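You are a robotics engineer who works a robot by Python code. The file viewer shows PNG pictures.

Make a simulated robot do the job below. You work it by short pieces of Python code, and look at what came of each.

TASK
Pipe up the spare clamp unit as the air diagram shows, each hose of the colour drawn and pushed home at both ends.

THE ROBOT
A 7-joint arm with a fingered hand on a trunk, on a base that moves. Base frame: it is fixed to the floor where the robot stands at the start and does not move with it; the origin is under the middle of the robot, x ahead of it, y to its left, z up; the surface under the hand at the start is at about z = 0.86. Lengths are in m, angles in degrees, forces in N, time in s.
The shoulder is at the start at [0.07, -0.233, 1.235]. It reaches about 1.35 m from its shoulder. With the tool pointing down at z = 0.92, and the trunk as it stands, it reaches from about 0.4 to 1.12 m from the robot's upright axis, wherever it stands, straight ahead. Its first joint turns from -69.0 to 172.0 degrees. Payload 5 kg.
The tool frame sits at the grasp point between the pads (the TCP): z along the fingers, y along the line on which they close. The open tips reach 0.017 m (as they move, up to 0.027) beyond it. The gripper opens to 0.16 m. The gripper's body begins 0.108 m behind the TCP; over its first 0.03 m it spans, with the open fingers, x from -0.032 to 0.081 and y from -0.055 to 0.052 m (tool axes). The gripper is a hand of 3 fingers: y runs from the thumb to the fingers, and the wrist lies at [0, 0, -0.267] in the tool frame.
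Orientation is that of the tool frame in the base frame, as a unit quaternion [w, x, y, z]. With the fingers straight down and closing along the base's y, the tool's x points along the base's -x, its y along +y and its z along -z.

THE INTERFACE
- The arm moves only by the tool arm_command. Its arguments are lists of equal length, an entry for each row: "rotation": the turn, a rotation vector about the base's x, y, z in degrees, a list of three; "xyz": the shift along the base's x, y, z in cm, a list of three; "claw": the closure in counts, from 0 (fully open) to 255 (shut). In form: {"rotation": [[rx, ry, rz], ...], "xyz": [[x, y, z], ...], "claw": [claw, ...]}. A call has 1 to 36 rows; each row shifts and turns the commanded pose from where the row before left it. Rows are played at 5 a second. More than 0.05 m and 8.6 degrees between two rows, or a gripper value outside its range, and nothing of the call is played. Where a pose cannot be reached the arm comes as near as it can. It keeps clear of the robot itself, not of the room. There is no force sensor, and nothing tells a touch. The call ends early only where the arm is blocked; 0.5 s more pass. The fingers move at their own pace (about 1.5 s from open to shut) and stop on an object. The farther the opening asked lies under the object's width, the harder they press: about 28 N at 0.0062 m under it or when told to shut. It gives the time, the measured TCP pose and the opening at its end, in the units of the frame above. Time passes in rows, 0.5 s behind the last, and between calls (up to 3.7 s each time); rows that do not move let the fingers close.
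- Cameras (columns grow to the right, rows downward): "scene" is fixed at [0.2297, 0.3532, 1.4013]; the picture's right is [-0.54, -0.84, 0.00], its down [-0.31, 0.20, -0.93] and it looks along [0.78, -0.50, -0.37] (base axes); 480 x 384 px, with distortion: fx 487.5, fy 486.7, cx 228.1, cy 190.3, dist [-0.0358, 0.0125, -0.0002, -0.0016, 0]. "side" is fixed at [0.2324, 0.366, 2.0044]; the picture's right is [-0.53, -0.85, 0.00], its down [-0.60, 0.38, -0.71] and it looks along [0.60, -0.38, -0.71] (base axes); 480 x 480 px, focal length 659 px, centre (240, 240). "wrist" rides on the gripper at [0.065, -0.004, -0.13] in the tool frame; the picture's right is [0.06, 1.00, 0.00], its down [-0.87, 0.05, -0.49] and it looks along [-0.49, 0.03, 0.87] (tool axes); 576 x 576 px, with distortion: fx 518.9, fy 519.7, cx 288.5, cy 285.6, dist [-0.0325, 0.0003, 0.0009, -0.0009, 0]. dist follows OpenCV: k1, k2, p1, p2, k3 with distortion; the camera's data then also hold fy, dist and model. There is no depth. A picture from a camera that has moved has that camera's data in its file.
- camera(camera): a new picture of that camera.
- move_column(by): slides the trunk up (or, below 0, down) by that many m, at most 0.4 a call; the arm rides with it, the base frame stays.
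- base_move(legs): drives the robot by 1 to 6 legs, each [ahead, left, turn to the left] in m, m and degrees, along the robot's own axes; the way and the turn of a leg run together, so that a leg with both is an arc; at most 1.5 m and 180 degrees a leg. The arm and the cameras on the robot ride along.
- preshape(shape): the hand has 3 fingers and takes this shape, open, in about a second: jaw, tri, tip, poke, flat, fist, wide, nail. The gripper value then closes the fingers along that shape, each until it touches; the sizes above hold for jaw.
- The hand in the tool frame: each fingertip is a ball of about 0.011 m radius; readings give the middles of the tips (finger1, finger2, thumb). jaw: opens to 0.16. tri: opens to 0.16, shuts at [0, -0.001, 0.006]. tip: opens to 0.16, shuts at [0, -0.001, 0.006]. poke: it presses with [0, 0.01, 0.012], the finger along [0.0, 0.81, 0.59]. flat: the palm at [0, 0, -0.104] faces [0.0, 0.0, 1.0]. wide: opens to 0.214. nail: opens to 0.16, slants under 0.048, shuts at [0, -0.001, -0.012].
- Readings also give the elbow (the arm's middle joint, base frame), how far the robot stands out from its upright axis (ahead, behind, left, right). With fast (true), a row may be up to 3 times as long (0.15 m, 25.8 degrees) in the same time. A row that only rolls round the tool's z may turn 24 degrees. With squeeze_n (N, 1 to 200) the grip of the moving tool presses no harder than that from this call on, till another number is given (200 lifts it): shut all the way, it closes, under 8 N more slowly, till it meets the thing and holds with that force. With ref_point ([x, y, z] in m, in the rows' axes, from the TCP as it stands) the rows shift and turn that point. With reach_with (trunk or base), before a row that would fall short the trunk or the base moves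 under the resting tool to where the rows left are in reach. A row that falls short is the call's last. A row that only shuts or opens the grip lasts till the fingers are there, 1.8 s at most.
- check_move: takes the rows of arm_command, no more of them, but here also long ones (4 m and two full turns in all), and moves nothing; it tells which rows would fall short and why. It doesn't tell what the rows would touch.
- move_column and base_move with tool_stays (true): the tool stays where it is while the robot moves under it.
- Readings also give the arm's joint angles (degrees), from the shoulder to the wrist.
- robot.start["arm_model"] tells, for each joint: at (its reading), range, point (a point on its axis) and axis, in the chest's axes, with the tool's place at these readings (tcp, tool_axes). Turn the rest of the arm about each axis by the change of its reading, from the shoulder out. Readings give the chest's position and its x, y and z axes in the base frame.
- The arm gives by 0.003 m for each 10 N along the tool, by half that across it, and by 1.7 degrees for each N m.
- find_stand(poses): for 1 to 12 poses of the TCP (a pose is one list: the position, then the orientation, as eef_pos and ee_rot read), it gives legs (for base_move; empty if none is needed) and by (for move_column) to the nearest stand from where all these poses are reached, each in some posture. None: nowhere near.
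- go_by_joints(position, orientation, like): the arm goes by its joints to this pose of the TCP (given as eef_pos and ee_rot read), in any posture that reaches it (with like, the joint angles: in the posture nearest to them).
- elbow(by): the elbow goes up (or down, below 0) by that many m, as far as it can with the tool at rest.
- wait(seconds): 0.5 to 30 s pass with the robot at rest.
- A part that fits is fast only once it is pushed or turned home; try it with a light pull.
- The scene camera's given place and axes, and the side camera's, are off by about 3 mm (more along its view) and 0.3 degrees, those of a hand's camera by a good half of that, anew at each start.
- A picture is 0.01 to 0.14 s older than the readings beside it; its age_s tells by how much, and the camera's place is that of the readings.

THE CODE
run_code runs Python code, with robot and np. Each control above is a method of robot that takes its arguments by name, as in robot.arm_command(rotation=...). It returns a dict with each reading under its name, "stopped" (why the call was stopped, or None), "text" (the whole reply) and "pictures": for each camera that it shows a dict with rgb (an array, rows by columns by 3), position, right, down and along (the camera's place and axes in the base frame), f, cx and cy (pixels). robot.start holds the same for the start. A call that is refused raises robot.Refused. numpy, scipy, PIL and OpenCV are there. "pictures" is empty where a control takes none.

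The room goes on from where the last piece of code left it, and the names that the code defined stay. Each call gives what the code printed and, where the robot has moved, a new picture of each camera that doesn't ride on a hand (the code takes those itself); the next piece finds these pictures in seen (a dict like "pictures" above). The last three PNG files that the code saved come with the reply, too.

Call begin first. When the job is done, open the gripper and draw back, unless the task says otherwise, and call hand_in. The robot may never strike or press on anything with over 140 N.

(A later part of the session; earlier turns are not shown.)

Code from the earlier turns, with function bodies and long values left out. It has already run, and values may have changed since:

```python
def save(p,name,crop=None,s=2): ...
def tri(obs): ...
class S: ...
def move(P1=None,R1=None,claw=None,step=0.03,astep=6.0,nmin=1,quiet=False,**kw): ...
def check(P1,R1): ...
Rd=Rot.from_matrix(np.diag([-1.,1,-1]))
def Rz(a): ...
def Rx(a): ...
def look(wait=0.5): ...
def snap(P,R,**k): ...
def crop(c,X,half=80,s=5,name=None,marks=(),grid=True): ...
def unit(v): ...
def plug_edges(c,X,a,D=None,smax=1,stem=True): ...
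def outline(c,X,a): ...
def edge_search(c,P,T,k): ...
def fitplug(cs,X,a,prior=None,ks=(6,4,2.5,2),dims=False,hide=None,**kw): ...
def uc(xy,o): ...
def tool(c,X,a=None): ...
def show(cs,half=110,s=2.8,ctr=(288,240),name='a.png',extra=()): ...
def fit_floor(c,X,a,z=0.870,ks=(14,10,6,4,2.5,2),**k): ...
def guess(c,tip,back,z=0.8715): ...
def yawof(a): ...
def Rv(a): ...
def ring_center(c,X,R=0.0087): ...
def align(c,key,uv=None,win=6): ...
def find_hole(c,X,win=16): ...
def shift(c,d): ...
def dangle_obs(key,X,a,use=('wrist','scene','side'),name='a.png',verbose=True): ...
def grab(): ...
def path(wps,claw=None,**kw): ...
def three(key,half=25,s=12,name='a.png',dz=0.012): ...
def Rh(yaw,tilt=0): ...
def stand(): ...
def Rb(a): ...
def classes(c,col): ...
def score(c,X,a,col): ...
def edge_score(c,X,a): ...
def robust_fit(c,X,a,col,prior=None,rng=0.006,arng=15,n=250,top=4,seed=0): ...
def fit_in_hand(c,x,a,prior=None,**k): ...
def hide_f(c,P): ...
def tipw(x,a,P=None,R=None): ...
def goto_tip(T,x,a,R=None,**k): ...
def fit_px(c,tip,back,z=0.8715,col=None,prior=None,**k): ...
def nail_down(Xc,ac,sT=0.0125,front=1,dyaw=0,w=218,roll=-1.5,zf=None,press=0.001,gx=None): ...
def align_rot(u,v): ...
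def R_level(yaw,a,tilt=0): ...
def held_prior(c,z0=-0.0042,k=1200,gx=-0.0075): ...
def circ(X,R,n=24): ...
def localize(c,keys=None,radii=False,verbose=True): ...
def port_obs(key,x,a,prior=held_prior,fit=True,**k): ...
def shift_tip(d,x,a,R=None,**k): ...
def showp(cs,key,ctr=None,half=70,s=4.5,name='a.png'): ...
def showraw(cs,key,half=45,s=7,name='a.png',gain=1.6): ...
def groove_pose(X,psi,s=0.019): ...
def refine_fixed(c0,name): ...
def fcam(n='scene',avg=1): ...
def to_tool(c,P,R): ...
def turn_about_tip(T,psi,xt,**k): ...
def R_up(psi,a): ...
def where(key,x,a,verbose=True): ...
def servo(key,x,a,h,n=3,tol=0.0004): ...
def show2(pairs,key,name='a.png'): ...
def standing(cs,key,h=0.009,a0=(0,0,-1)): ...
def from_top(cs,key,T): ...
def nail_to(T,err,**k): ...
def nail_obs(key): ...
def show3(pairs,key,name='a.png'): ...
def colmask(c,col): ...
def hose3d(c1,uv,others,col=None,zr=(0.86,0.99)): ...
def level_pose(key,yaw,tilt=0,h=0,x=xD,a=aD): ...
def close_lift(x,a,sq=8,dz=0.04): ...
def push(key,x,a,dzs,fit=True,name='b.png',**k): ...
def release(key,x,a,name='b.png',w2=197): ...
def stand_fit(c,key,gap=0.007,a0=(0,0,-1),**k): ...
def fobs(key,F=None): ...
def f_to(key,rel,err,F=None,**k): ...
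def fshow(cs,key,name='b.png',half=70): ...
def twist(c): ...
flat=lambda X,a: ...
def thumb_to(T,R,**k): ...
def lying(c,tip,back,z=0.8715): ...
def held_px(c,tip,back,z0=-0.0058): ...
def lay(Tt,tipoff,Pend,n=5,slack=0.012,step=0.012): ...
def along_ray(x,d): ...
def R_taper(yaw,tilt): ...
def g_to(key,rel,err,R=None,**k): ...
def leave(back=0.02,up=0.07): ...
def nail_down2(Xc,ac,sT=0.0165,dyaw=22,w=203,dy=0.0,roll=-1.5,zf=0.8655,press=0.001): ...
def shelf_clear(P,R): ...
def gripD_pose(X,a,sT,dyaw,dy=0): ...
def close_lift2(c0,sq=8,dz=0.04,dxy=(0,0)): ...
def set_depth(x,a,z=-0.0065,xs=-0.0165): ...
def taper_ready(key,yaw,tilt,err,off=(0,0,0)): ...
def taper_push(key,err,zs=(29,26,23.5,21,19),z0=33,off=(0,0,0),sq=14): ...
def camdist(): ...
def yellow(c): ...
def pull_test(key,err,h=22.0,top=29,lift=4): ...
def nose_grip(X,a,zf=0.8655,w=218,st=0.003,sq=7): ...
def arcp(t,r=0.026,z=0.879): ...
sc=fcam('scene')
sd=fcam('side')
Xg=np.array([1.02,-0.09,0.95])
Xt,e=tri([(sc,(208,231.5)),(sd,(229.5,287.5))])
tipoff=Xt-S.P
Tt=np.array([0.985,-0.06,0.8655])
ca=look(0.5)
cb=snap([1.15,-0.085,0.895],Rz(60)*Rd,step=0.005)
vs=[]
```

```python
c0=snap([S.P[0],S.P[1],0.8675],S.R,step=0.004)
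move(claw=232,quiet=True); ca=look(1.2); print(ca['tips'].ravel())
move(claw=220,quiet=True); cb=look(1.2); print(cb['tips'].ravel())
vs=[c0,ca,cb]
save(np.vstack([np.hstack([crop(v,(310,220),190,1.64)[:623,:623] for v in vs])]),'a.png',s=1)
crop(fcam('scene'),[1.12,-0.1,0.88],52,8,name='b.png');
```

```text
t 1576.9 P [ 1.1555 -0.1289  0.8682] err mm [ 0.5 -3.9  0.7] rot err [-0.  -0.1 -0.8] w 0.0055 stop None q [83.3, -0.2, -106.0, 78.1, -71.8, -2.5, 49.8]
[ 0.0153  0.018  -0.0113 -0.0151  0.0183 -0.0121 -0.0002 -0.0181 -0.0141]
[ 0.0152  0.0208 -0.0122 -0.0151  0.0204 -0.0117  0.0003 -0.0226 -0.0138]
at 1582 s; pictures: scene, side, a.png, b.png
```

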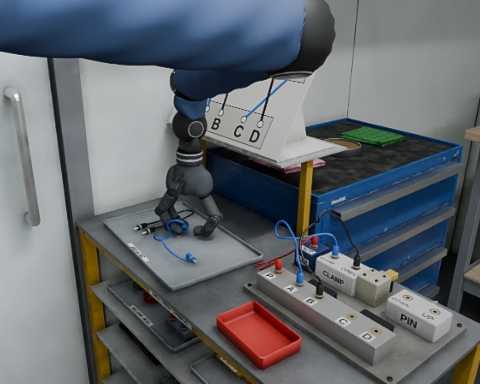

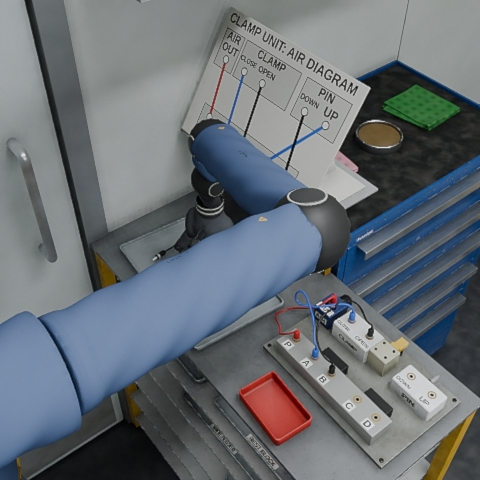

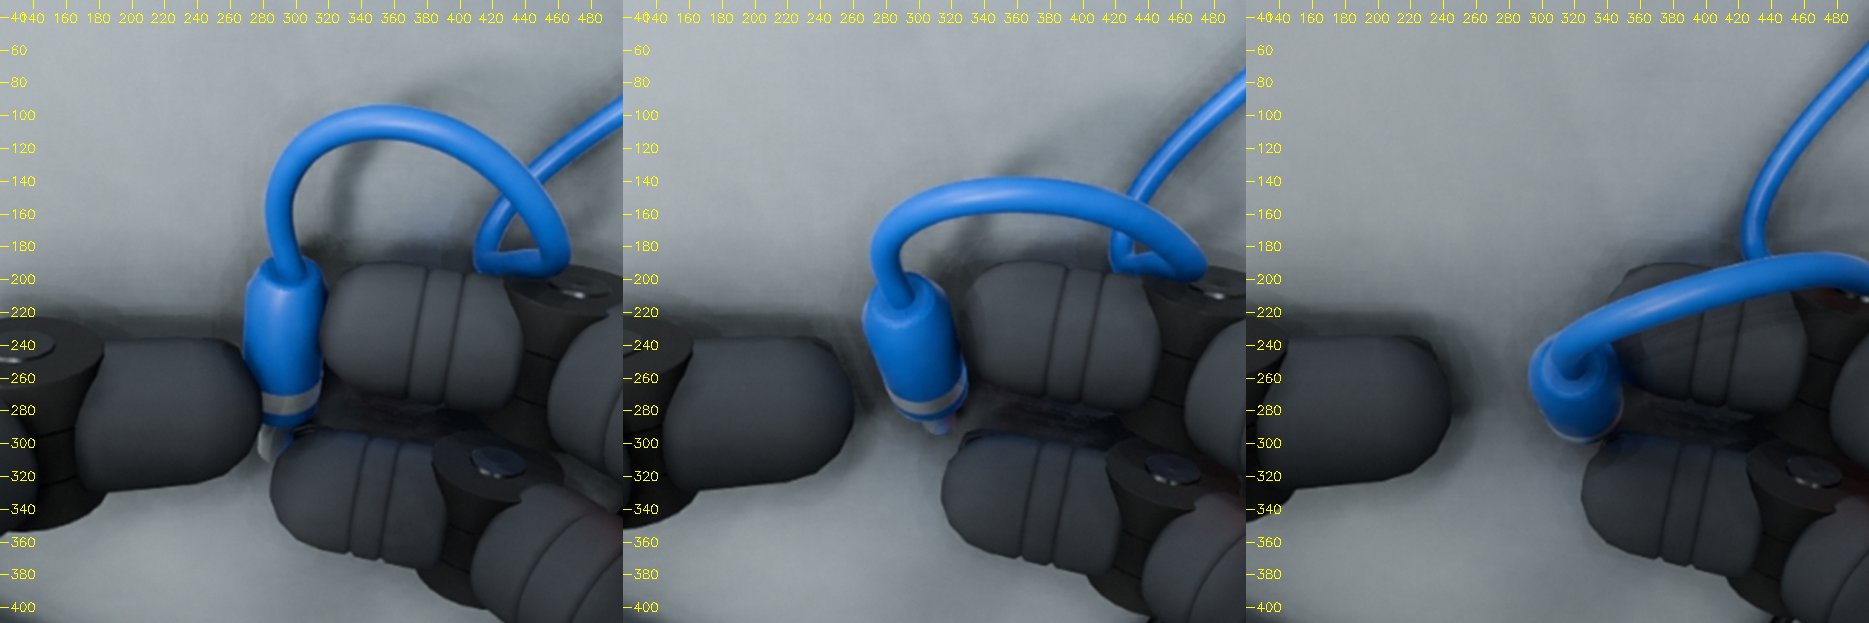

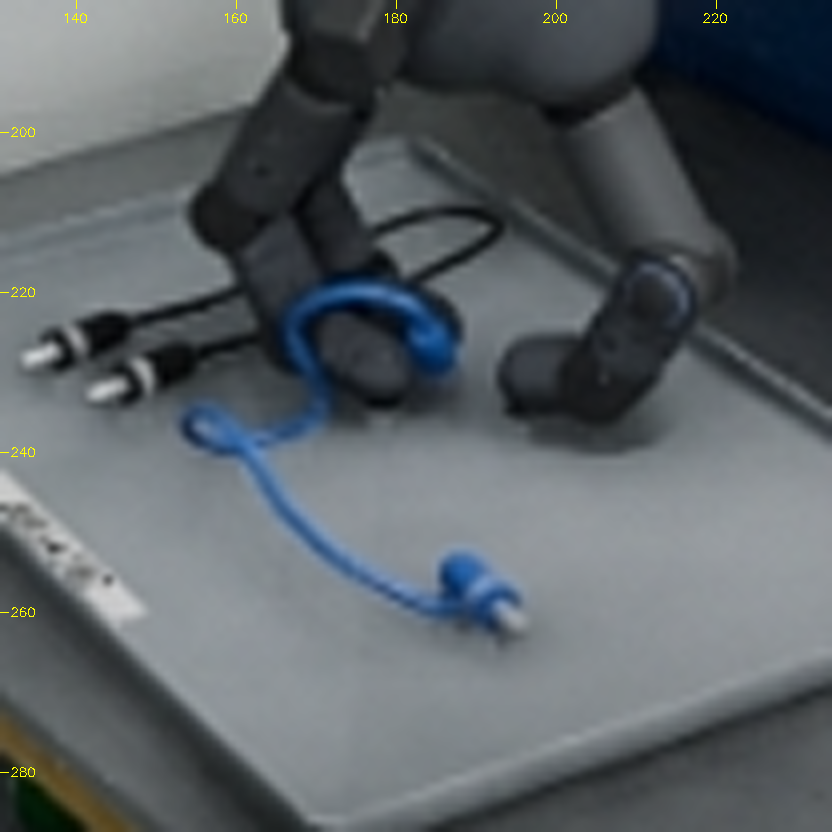

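```python
move(S.P+[0,0,0.002],claw=200,quiet=True); ca=look(1.0)
d=S.R.apply([-0.035,0.003,0]); d[2]=0.002
cb=snap(S.P+d,S.R,step=0.005,quiet=True)
cc=snap(S.P+[0,0.005,0.05],S.R,step=0.008,quiet=True)
vs=[ca,cb,cc]
save(np.hstack([crop(v,(310,200),190,1.64)[:623,:623] for v in vs]),'a.png',s=1)
crop(fcam('scene'),[1.12,-0.1,0.88],52,8,name='b.png');
```

```text
at 1588 s; pictures: scene, side, a.png, b.png
```

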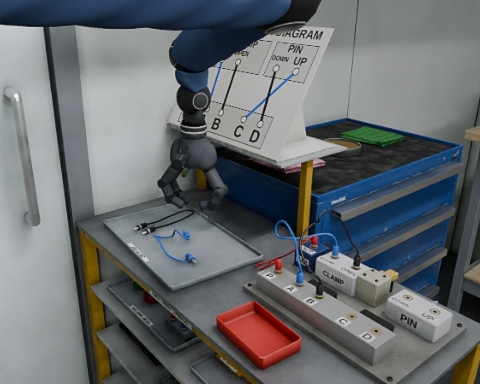

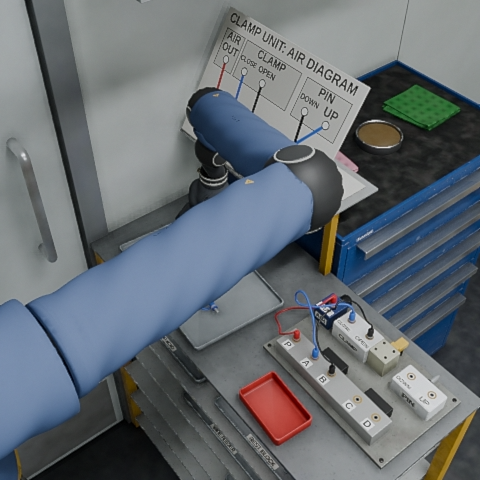

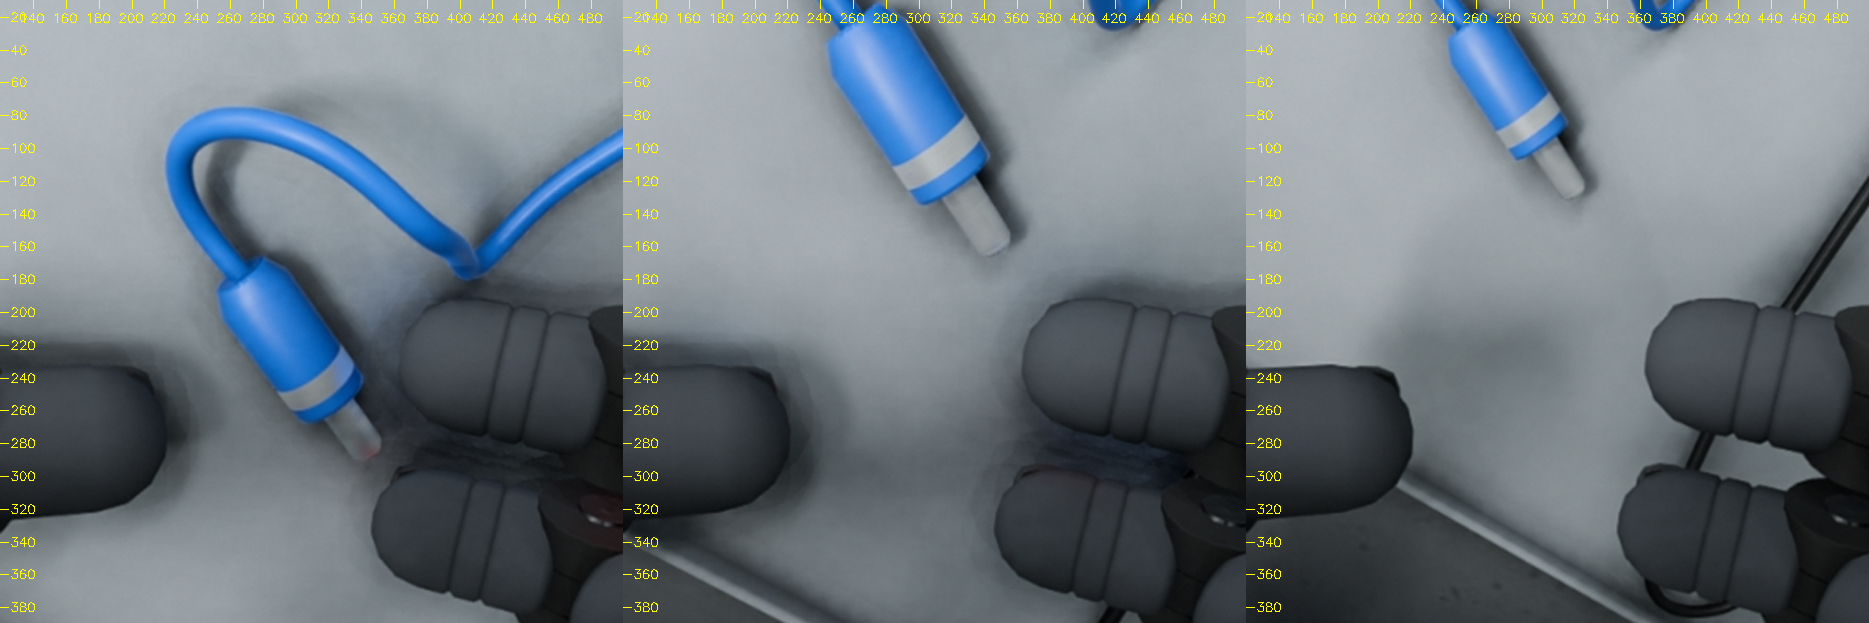

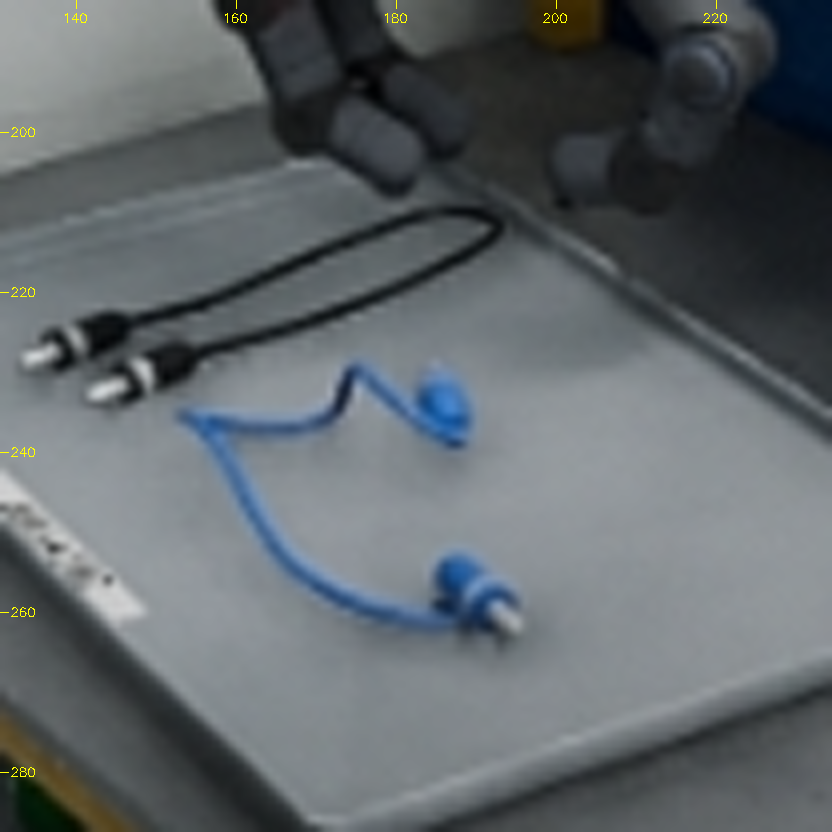

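```python
c1=snap([1.135,-0.11,0.93],Rz(-25)*Rd,claw=120,quiet=True)
c2=snap([1.135,-0.10,0.93],Rz(-80)*Rd,quiet=True)
save(np.hstack([crop(v,(300,210),150,3) for v in (c1,c2)]),'a.png',s=1)
```

```text
at 1593 s; pictures: scene, side, a.png
```

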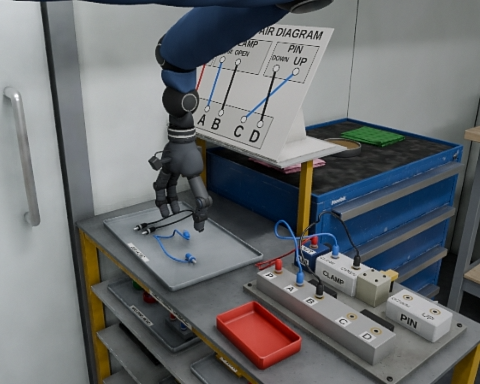

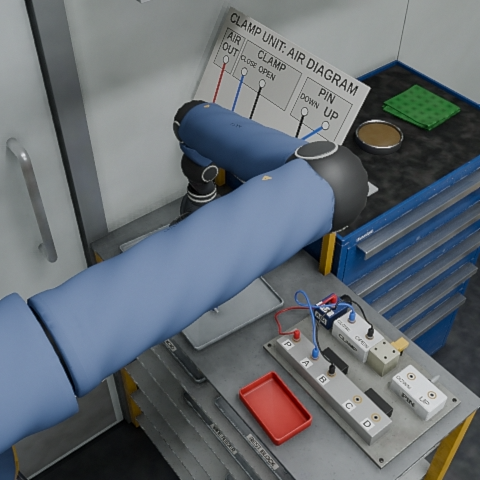

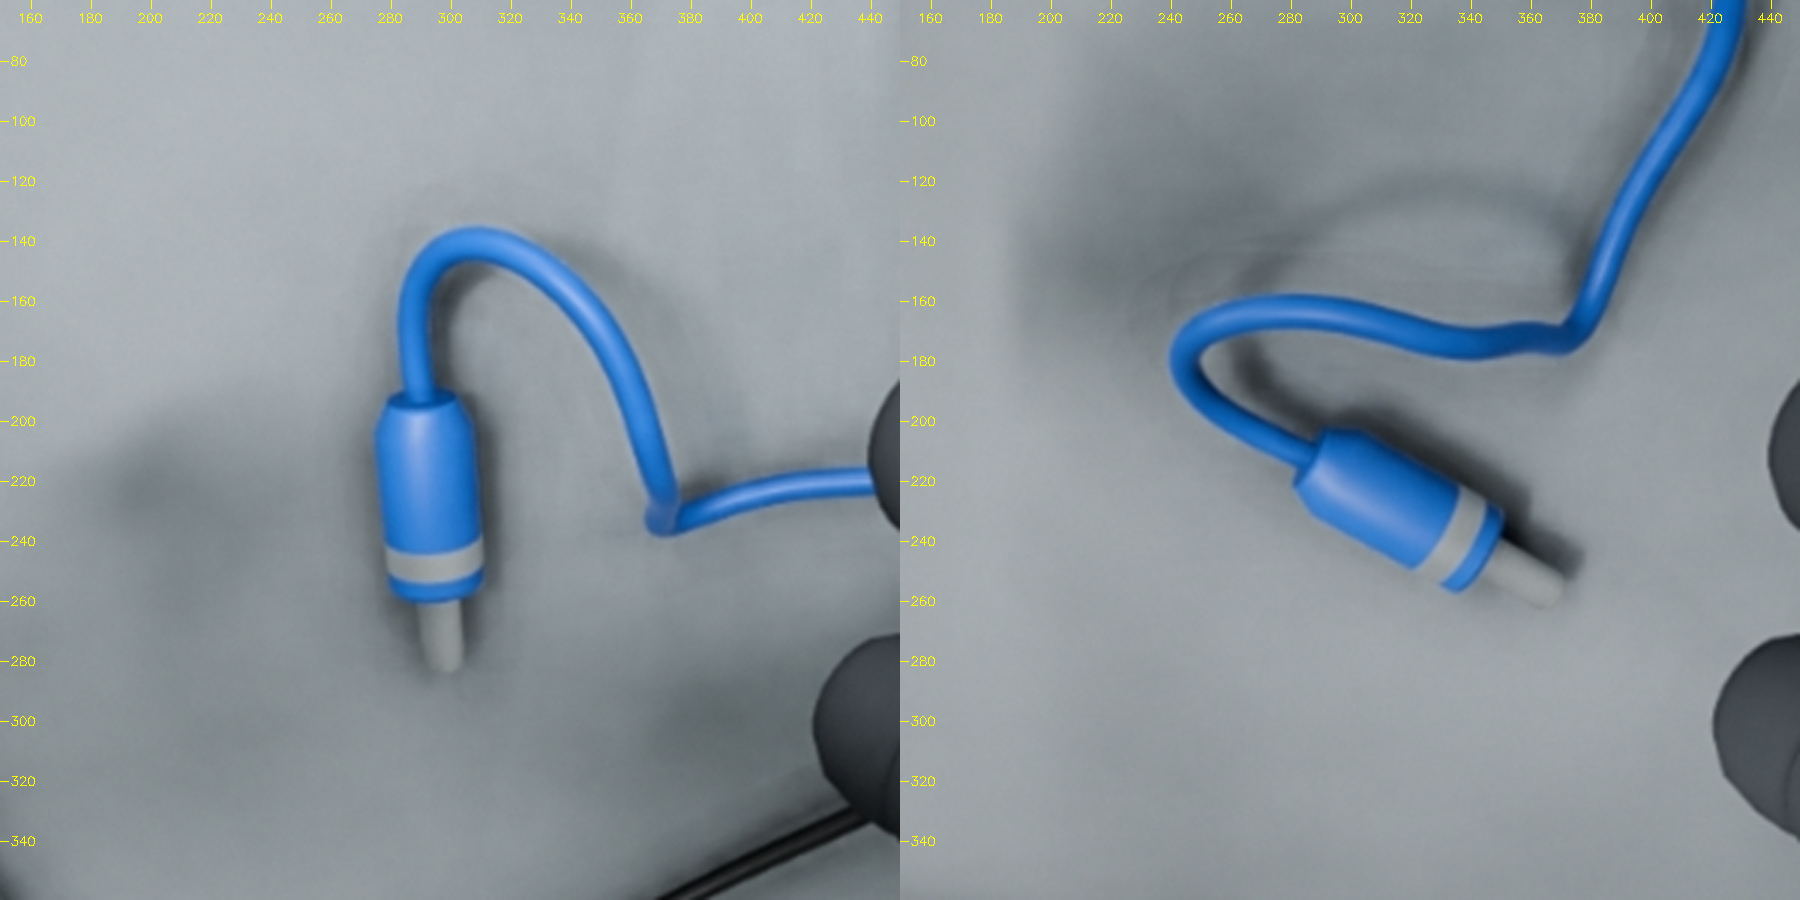

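```python
X,a=lying(c1,(298,280),(290,195)); n=np.array([-a[1],a[0],0]); Bk=X-0.026*a
X2,a2=lying(c2,(369,257),(287,212)); print(X-X2)
from scipy.interpolate import splprep,splev
def curve(pts,n=300):
    t,u=splprep(np.array(pts,float).T,s=0,k=3); return np.array(splev(np.linspace(0,1,n),t)).T
A=curve([(290,192),(287,168),(293,148),(308,141),(325,146),(341,160),(352,177),(361,197),(368,217),(372,229),(369,234),(378,232),(400,224),(435,220)])
Bc=curve([(287,212),(265,202),(248,190),(245,176),(258,166),(280,163),(300,165),(320,170),(340,174),(358,172),(373,171),(381,158),(390,135),(403,110),(422,80)])
dz=X-X2
for u in A[::15]:
    best_=[]
    for j,w in enumerate(Bc):
        Y,e=tri([(c1,u),(c2,w)]); best_.append((np.abs(e).sum(),j,Y))
    # local minima
    es=np.array([b[0] for b in best_]); js=[j for j in range(1,len(es)-1) if es[j]<=es[j-1] and es[j]<=es[j+1] and es[j]<2.5 and 0.86<best_[j][2][2]<0.91]
    print(np.round(u),[(j,np.round([(best_[j][2]-Bk)@a*1e3,(best_[j][2]-Bk)@n*1e3,(best_[j][2][2]-0.8655)*1e3]).tolist()) for j in js])
```

```text
plug [ 1.1584 -0.1208  0.8717] [ 0.9521 -0.301  -0.0539] yaw -17.5 score 5.46
plug [ 1.1592 -0.1201  0.8715] [ 0.9472 -0.3175 -0.044 ] yaw -18.5 score 5.37
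[-0.0005 -0.0006  0.    ]
[290. 192.] [(1, [1.0, -0.0, 2.0])]
[288. 180.] [(12, [-3.0, -0.0, 1.0])]
[287. 167.] [(27, [-9.0, -0.0, 4.0])]
[289. 154.] [(40, [-15.0, 1.0, 6.0])]
[297. 145.] [(51, [-19.0, 4.0, 9.0])]
[309. 141.] [(60, [-21.0, 8.0, 14.0])]
[321. 144.] [(63, [-22.0, 12.0, 23.0]), (68, [-21.0, 12.0, 18.0]), (69, [-20.0, 12.0, 17.0]), (75, [-19.0, 13.0, 11.0])]
[332. 151.] [(58, [-23.0, 15.0, 36.0]), (83, [-17.0, 16.0, 16.0])]
[341. 160.] [(94, [-14.0, 19.0, 17.0])]
[348. 170.] [(106, [-11.0, 21.0, 19.0])]
[354. 181.] [(119, [-7.0, 23.0, 19.0])]
[359. 193.] [(132, [-3.0, 24.0, 21.0])]
[363. 204.] [(145, [1.0, 26.0, 21.0])]
[368. 216.] [(160, [6.0, 27.0, 20.0])]
[372. 228.] [(181, [14.0, 30.0, 13.0])]
[373. 234.] [(191, [18.0, 31.0, 8.0]), (194, [20.0, 31.0, 6.0]), (196, [21.0, 32.0, 4.0]), (199, [22.0, 32.0, 1.0])]
[389. 228.] [(168, [4.0, 32.0, 36.0]), (218, [21.0, 39.0, -2.0])]
[399. 224.] [(231, [20.0, 43.0, -3.0])]
[408. 222.] [(241, [20.0, 47.0, -3.0]), (242, [20.0, 47.0, -4.0])]
[419. 221.] [(253, [19.0, 51.0, -2.0])]
at 1593 s; pictures: none, as the robot has not moved
```

```python
S.P=S.P+np.array([-0.002,-0.003,-0.0018]); S.R=Rz(-0.7)*S.R
X=X+np.array([-0.0007,-0.001,0])
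move(claw=214,quiet=True)
R=Rz(yawof(a)+5)*Rd*Rx(-1.5); gt=np.array([-0.0075,-0.001,0]); G=X-0.016*a-R.apply(gt)
move([G[0],G[1],0.92],R,quiet=True)
c=snap([G[0],G[1],0.895],R,step=0.008)
x,a0=fit_in_hand(c,*tool(c,X,a),rng=0.004,arng=8,prior=lambda X_,a_:[(X_[2]-0.8715)*500,a_[2]*10])
g=x-0.016*a0-gt; d=S.R.apply([g[0],g[1],0]); d[2]=0; print(d)
move(S.P+d,quiet=True)
vs=[c]
for z in (0.886,0.879):
    vs.append(snap([S.P[0],S.P[1],z],R,step=0.004,quiet=True))
save(np.hstack([crop(v,(310,250),155,2) for v in vs]),'a.png',s=1)
```

```text
t 1599.3 P [ 1.1375 -0.1173  0.8943] err mm [ 1.8 -2.8 -0.7] rot err [ 0.6 -0.1 -0.1] w 0.0254 stop None q [94.4, -3.0, -121.7, 83.9, -58.1, 9.3, 15.7]
plug world [ 1.1556 -0.1216  0.8738] [ 0.9502 -0.2979 -0.0912] tool [-0.0199 -0.0013  0.0214] [-0.9922 -0.0875  0.0884] score 5.47
[-0.0032  0.0018  0.    ]
at 1603 s; pictures: scene, side, a.png
```

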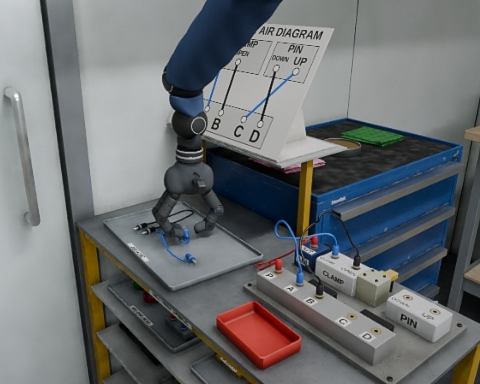

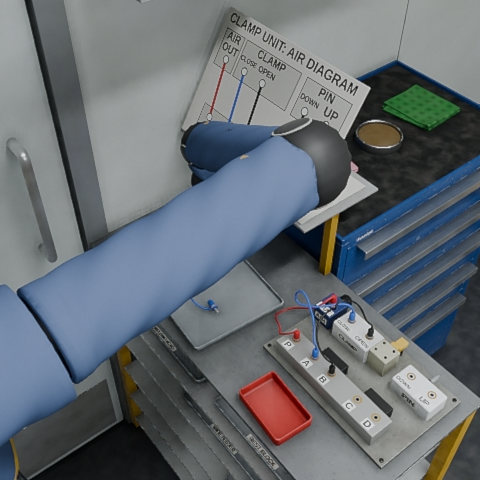

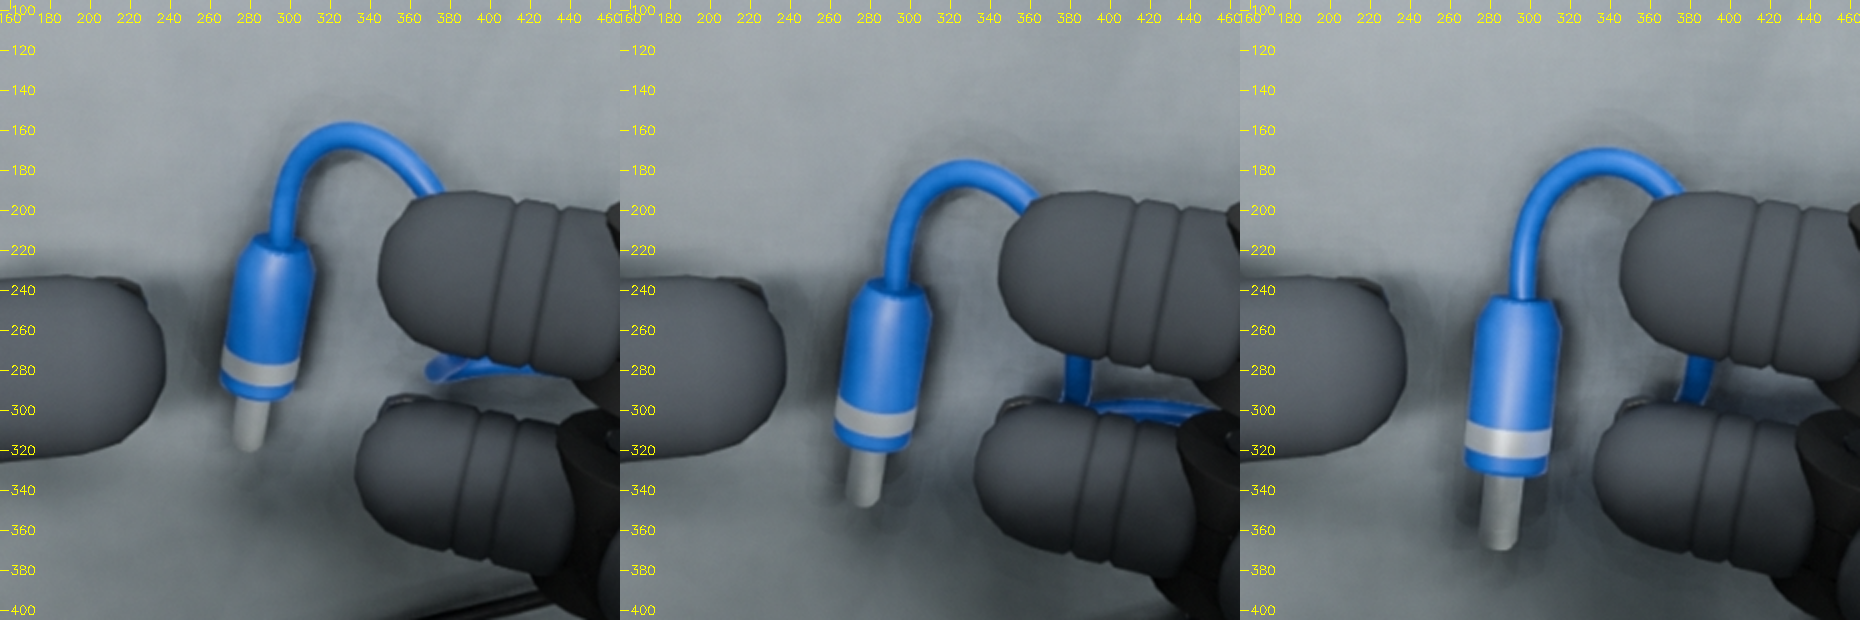

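```python
d=S.R.apply([0,-0.004,0]); d[2]=0
move(S.P+d,quiet=True)
vs=[]
for z in (0.874,0.870,0.866):
    vs.append(snap([S.P[0],S.P[1],z],R,step=0.004)); print(vs[-1]['tips'].ravel())
save(np.hstack([crop(v,(310,270),155,2) for v in vs]),'a.png',s=1)
x,a0=fit_in_hand(vs[-1],np.array([-0.0235,0.002,-0.005]),unit([-1,0,0]),rng=0.004,arng=10)
```

```text
t 1604.9 P [ 1.1305 -0.1207  0.8754] err mm [-1.2 -4.1  1.4] rot err [ 0.7 -0.1 -0.1] w 0.0257 stop None q [93.0, -2.8, -122.3, 83.0, -57.5, 8.5, 14.8]
[ 0.0148  0.024  -0.0119 -0.0149  0.0229 -0.012  -0.0007 -0.0252 -0.0132]
 t 1606.4 P [ 1.1303 -0.1197  0.8696] err mm [-1.4 -3.1 -0.4] rot err [ 0.5 -0.2 -0.1] w 0.0258 stop None q [92.6, -2.8, -122.5, 82.8, -57.3, 8.3, 14.6]
[ 0.0143  0.0231 -0.0121 -0.0144  0.0246 -0.01   -0.0007 -0.0252 -0.0132]
 t 1607.5 P [ 1.1315 -0.1187  0.8659] err mm [-0.2 -2.1 -0.1] rot err [ 0.6 -0.1 -0.1] w 0.0259 stop None q [92.3, -2.9, -122.6, 82.6, -57.2, 8.1, 14.5]
[ 0.0155  0.0239 -0.0116 -0.0144  0.0231 -0.0124 -0.0007 -0.0252 -0.0132]
plug world [ 1.1559 -0.1158  0.8732] [ 0.9756 -0.2103 -0.0634] tool [-0.0234  0.0079 -0.0064] [-0.9979  0.0044  0.0644] score 5.21
at 1608 s; pictures: scene, side, a.png
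```

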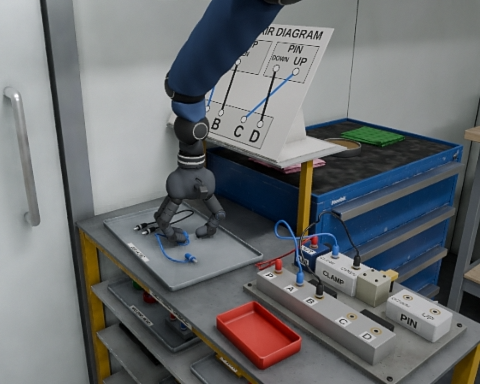

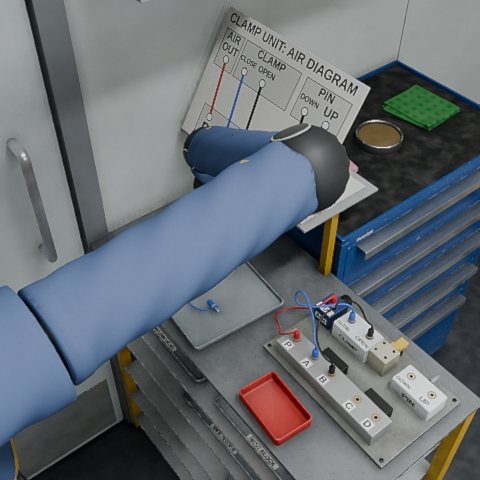

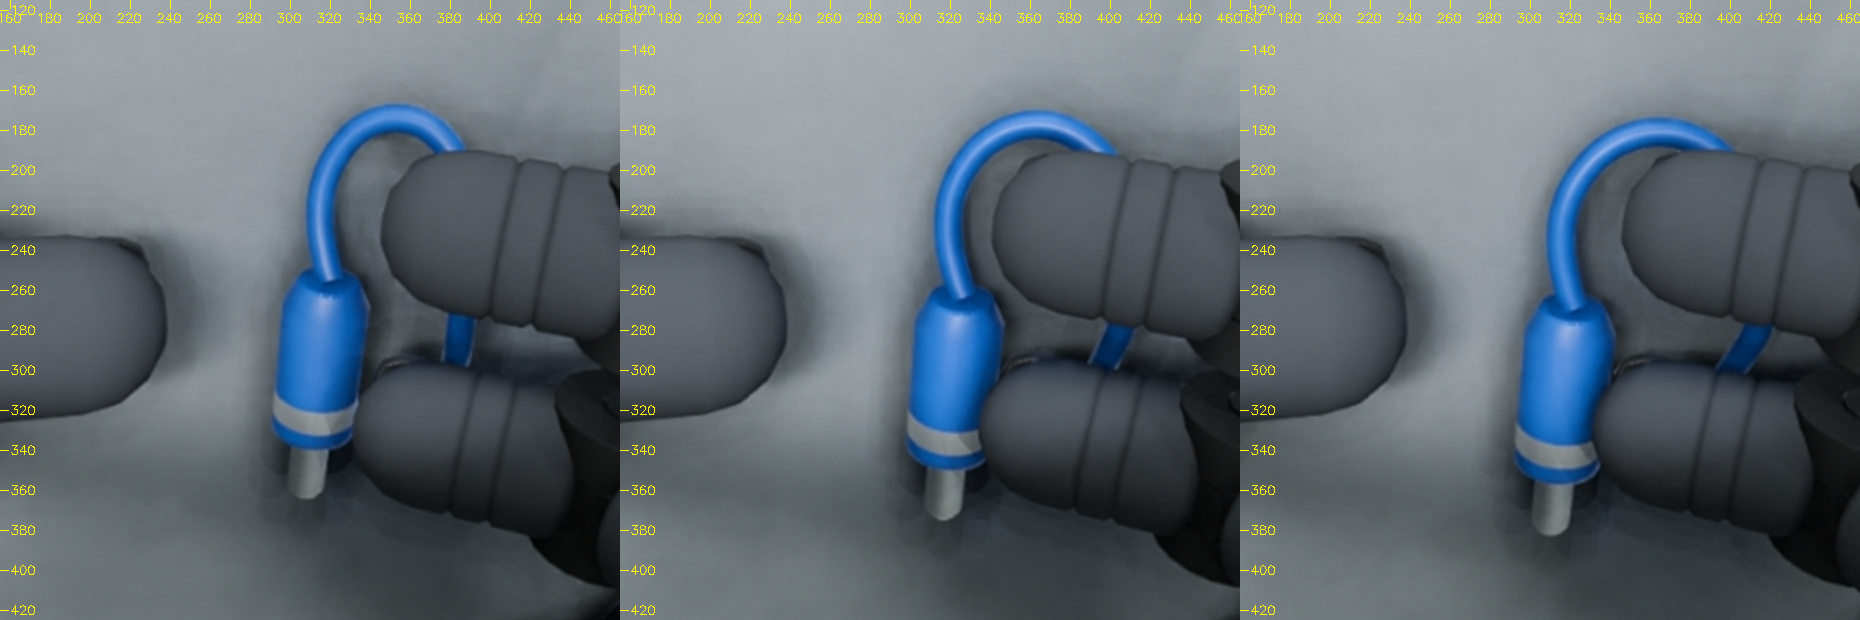

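```python
d=S.R.apply([0,0.002,0]); d[2]=-0.0008
c0=snap(S.P+d,S.R,quiet=True)
x,a=close_lift2(c0,dxy=(-0.005,0.005))
```

```text
tips [ 0.0141  0.0039 -0.0129 -0.0146  0.0172 -0.0127  0.0005 -0.0112 -0.0145] 0.0015
tips [ 0.0148  0.003  -0.0128 -0.0146  0.0172 -0.0127  0.0001 -0.0101 -0.0142] 0.0012
plug world [ 1.1496 -0.1182  0.9102] [ 0.8565 -0.5064 -0.0999] tool [-0.0242 -0.0014 -0.0044] [-0.946  -0.3114  0.0896] score 3.69
plug world [ 1.154  -0.1204  0.9177] [ 0.8645 -0.4361  0.25  ] tool [-0.0289 -0.0023 -0.0119] [-0.9386 -0.2294 -0.2577] score 3.17
plug world [ 1.1503 -0.1169  0.9107] [ 0.9165 -0.393  -0.0748] tool [-0.0245  0.0001 -0.0048] [-0.98   -0.1869  0.0687] score 3.87
plug world [ 1.1442 -0.1283  0.9219] [ 0.4899 -0.7371  0.4655] tool [-0.0211 -0.012  -0.0164] [-0.6384 -0.5971 -0.4857] score 2.77
at 1617 s; pictures: scene, side, b.png
```

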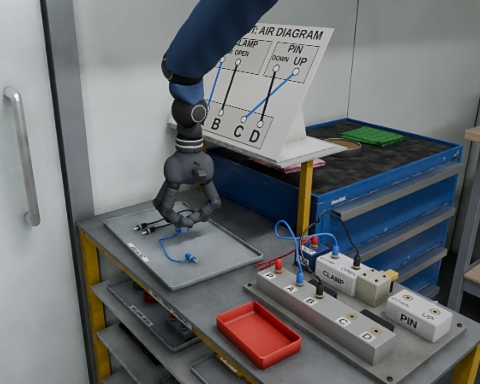

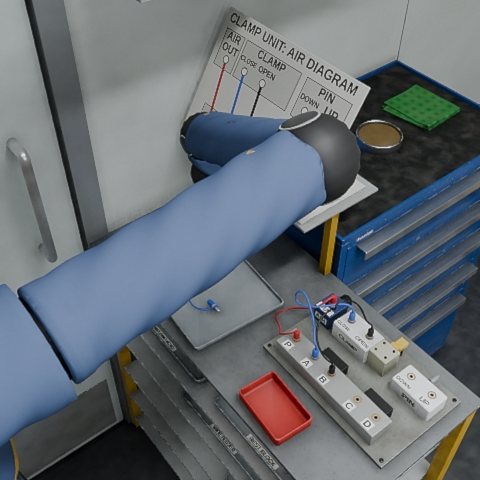

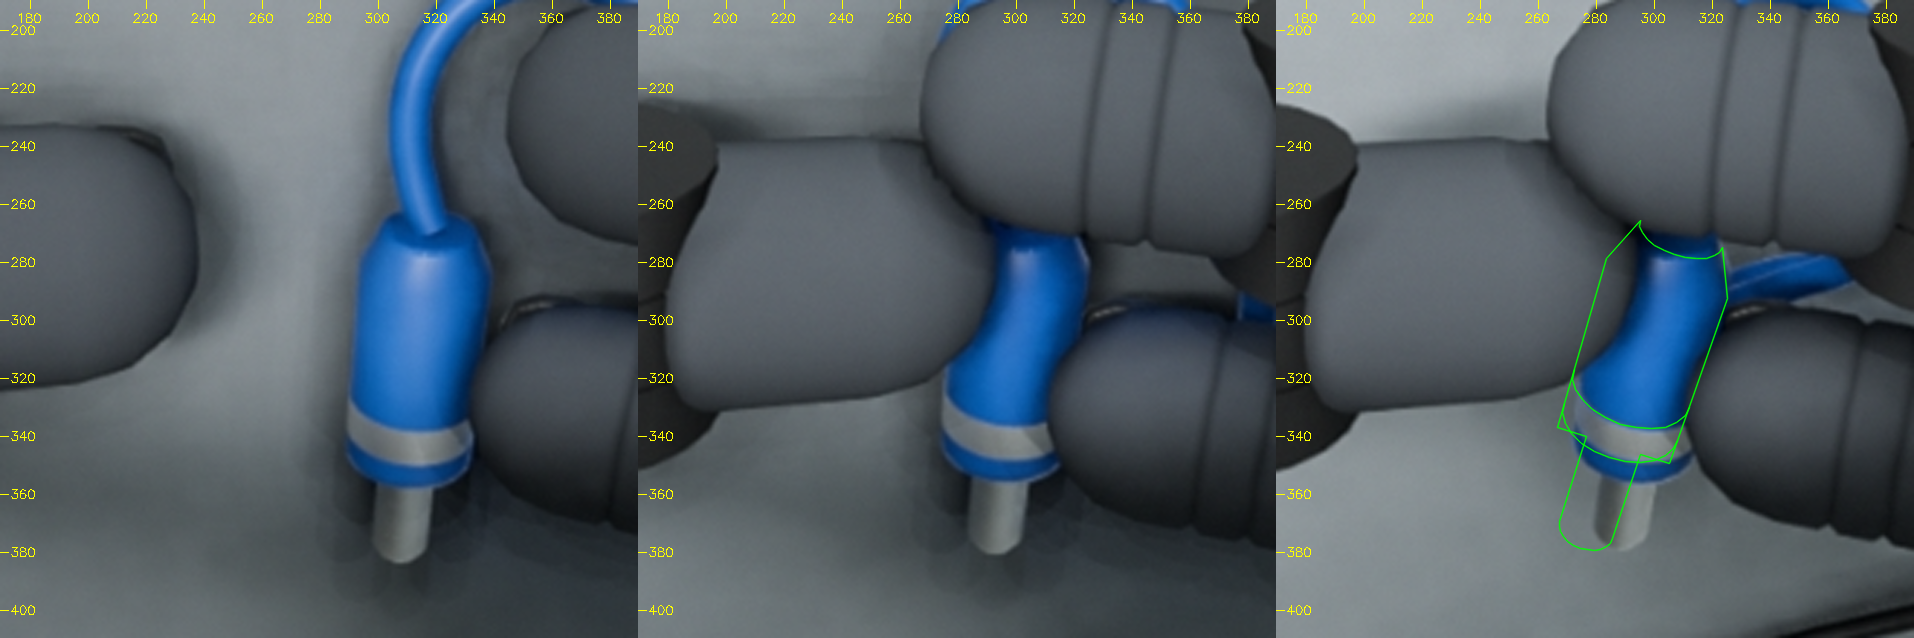

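```python
def held_prior2(c,z0=-0.0062,k=1200):
    def pr(X,a):
        x,b=tool(c,X,a); g=x-b*((x[0]+0.0075)/b[0]); return [(g[2]-z0)*k]
    return pr
c=look()
x,a=fit_in_hand(c,np.array([-0.0238,0.0018,-0.0055]),unit([-1,-0.1,0.03]),prior=held_prior2(c),rng=0.003,arng=8)
path([([1.10,-0.09,1.05],None,0.015),([1.05,-0.07,1.22],None,0.015)])
c2=look(1); x,a=fit_in_hand(c2,x,a,prior=held_prior2(c2),rng=0.002,arng=6)
sc=fcam('scene')
save(np.hstack([crop(v,(290,320),80,4,marks=outline(v,*v['fit'])) for v in (c,c2)]+[crop(sc,S.P+[0,0,-0.14],100,3.2)]),'a.png',s=1)
```

```text
plug world [ 1.151  -0.1149  0.9101] [ 0.9566 -0.2637 -0.1239] tool [-0.0248  0.0022 -0.0041] [-0.991  -0.0537  0.1223] score 4.58
 t 1622.0 P [ 1.0481 -0.071   1.2192] err mm [-1.9 -1.  -0.8] rot err [ 0.4 -0.2 -0.1] w 0.0011 stop None q [116.9, 11.2, -106.8, 105.1, -71.3, 24.1, 21.8]
plug world [ 1.0733 -0.0755  1.225 ] [ 0.9429 -0.3171 -0.1023] tool [-0.0247  0.0014 -0.0046] [-0.9892 -0.109   0.098 ] score 4.56
at 1623 s; pictures: scene, side, a.png
```

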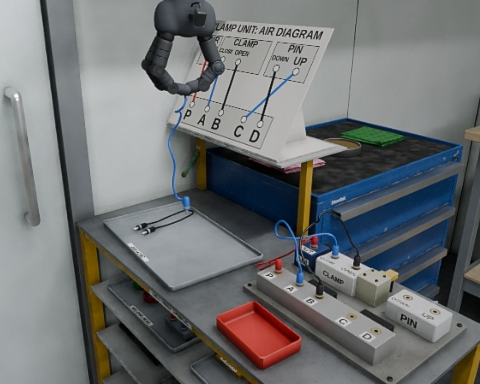

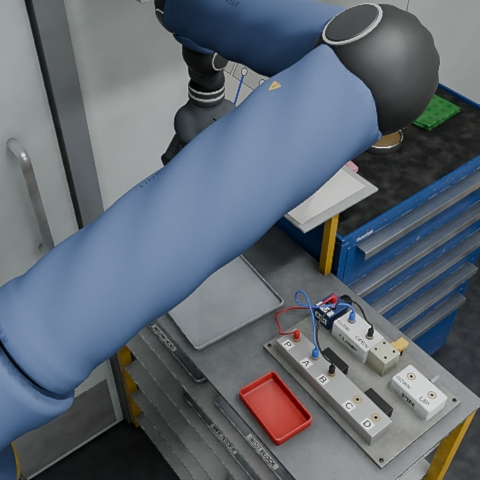

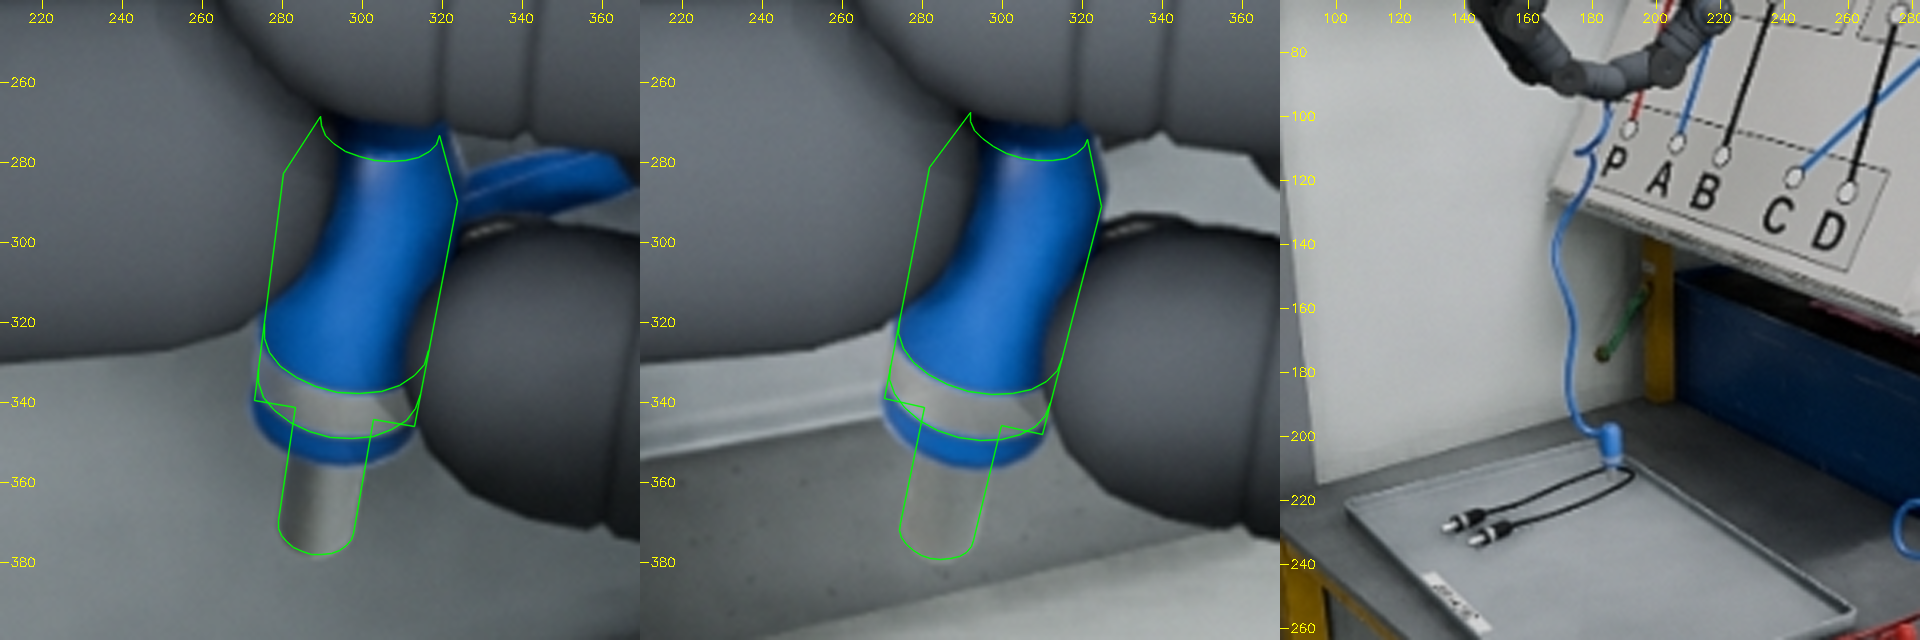

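```python
R=Rz(-100)*Rd
print(check([0.66,-0.05,1.2],R))
path([([0.85,-0.04,1.22],Rz(-60)*Rd,0.015,4),([0.66,-0.06,1.19],R,0.012,4)])
ca=look(6); sc=fcam('scene'); sd=fcam('side')
Xg=np.array([0.66,-0.04,0.97])
save(np.hstack([crop(ca,(288,220),208,1.5),crop(sc,Xg,78,4),crop(sd,Xg,78,4)]),'a.png',s=1)
print(S.last['elbow'],S.last['joint angles'])
```

```text
every row is in reach
fingertips at the last pose, as now bent (base frame): [[0.665, -0.038, 1.214], [0.674, -0.07, 1.214], [0.65, -0.05, 1.215]]
 t 1629.9 P [ 0.6599 -0.0632  1.1891] err mm [-0.1 -3.2 -0.9] rot err [ 0.1 -0.2  0.2] w 0.0011 stop None q [124.9, 49.1, -120.7, 125.5, -74.4, 15.9, 87.6]
[0.2836, 0.123, 1.6484] [124.9, 49.2, -120.7, 125.4, -74.6, 16.0, 87.9]
at 1636 s; pictures: scene, side, a.png
```

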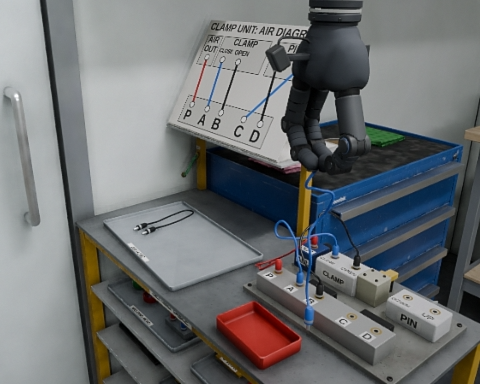

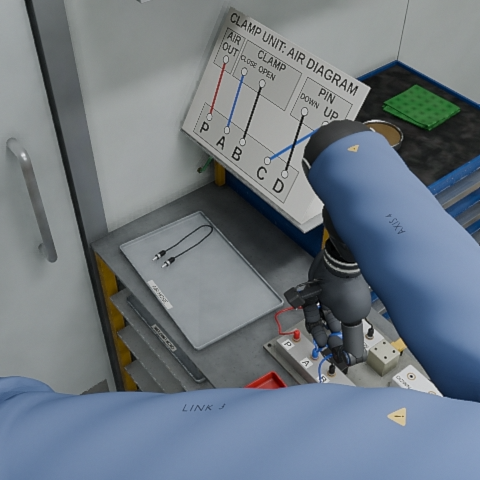

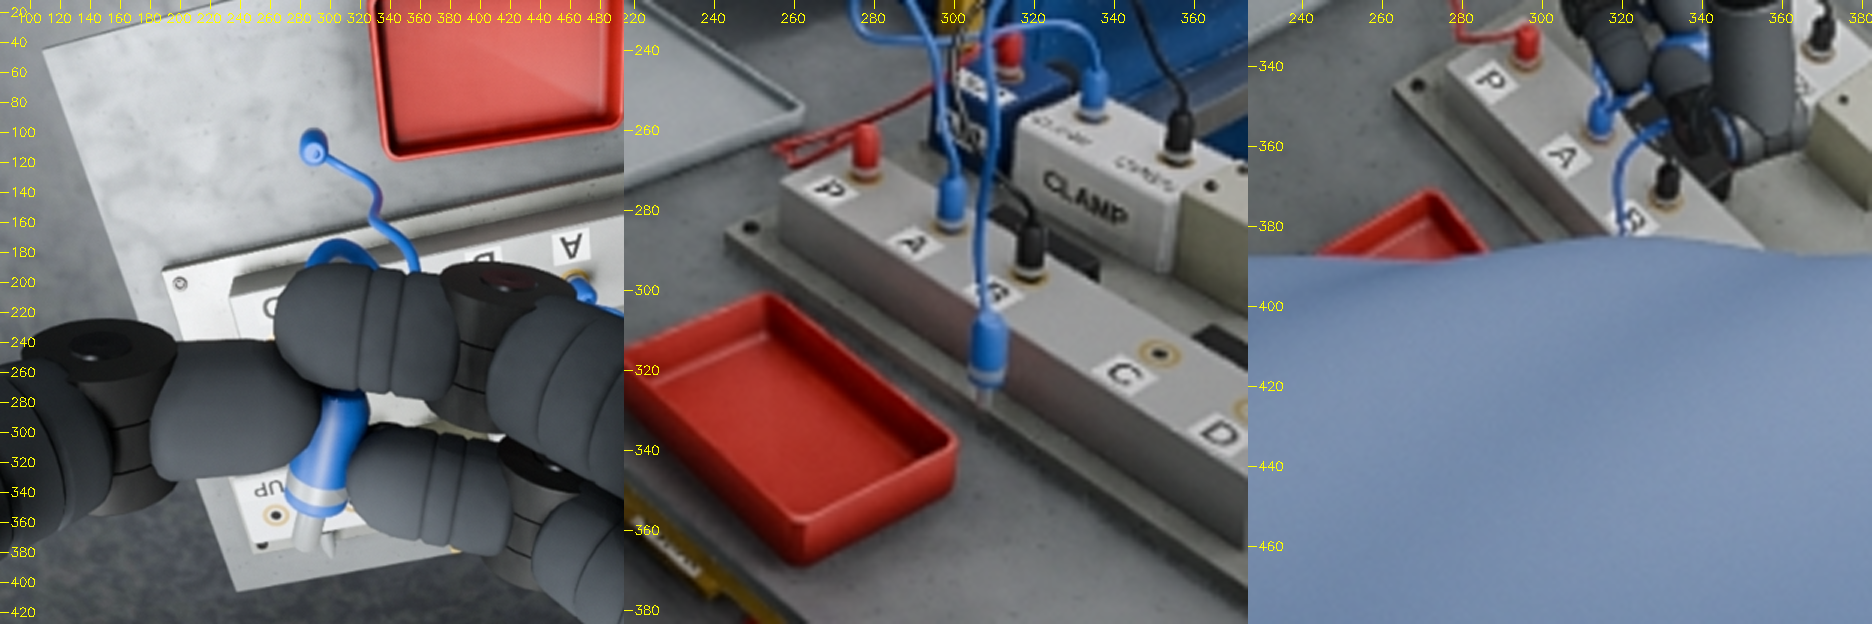

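```python
Bk,e=tri([(ca,(289,113)),(sc,(308.5,306))]); print(Bk,e)
tipoff=Bk-[0,0,0.039]-S.P
Tt=np.array([0.638,-0.035,0.8605]); P0=Tt-tipoff; print(P0)
move(P0+[0,0,0.02],step=0.008,quiet=True); robot.wait(seconds=3)
hd=np.array([np.cos(np.radians(-45)),np.sin(np.radians(-45)),0])
vs=[]
for d in (np.array([0,0,-0.003]),hd*0.018+[0,0,-0.014],hd*0.032+[0,0,-0.032],hd*0.036+[0,0,-0.055]):
    c=snap(P0+d,S.R,step=0.004,quiet=True); c['sc']=fcam('scene'); vs.append(c)
save(np.vstack([np.hstack([crop(v,Tt,80,3) for v in vs]),np.hstack([crop(v['sc'],Tt+[0,0,0.03],48,5) for v in vs])]),'a.png',s=1)
```

```text
[ 0.6602 -0.0622  0.9811] [[-0.0, 0.1], [-0.0, 0.0]]
[ 0.6378 -0.0328  1.1084]
at 1650 s; pictures: scene, side, a.png
```

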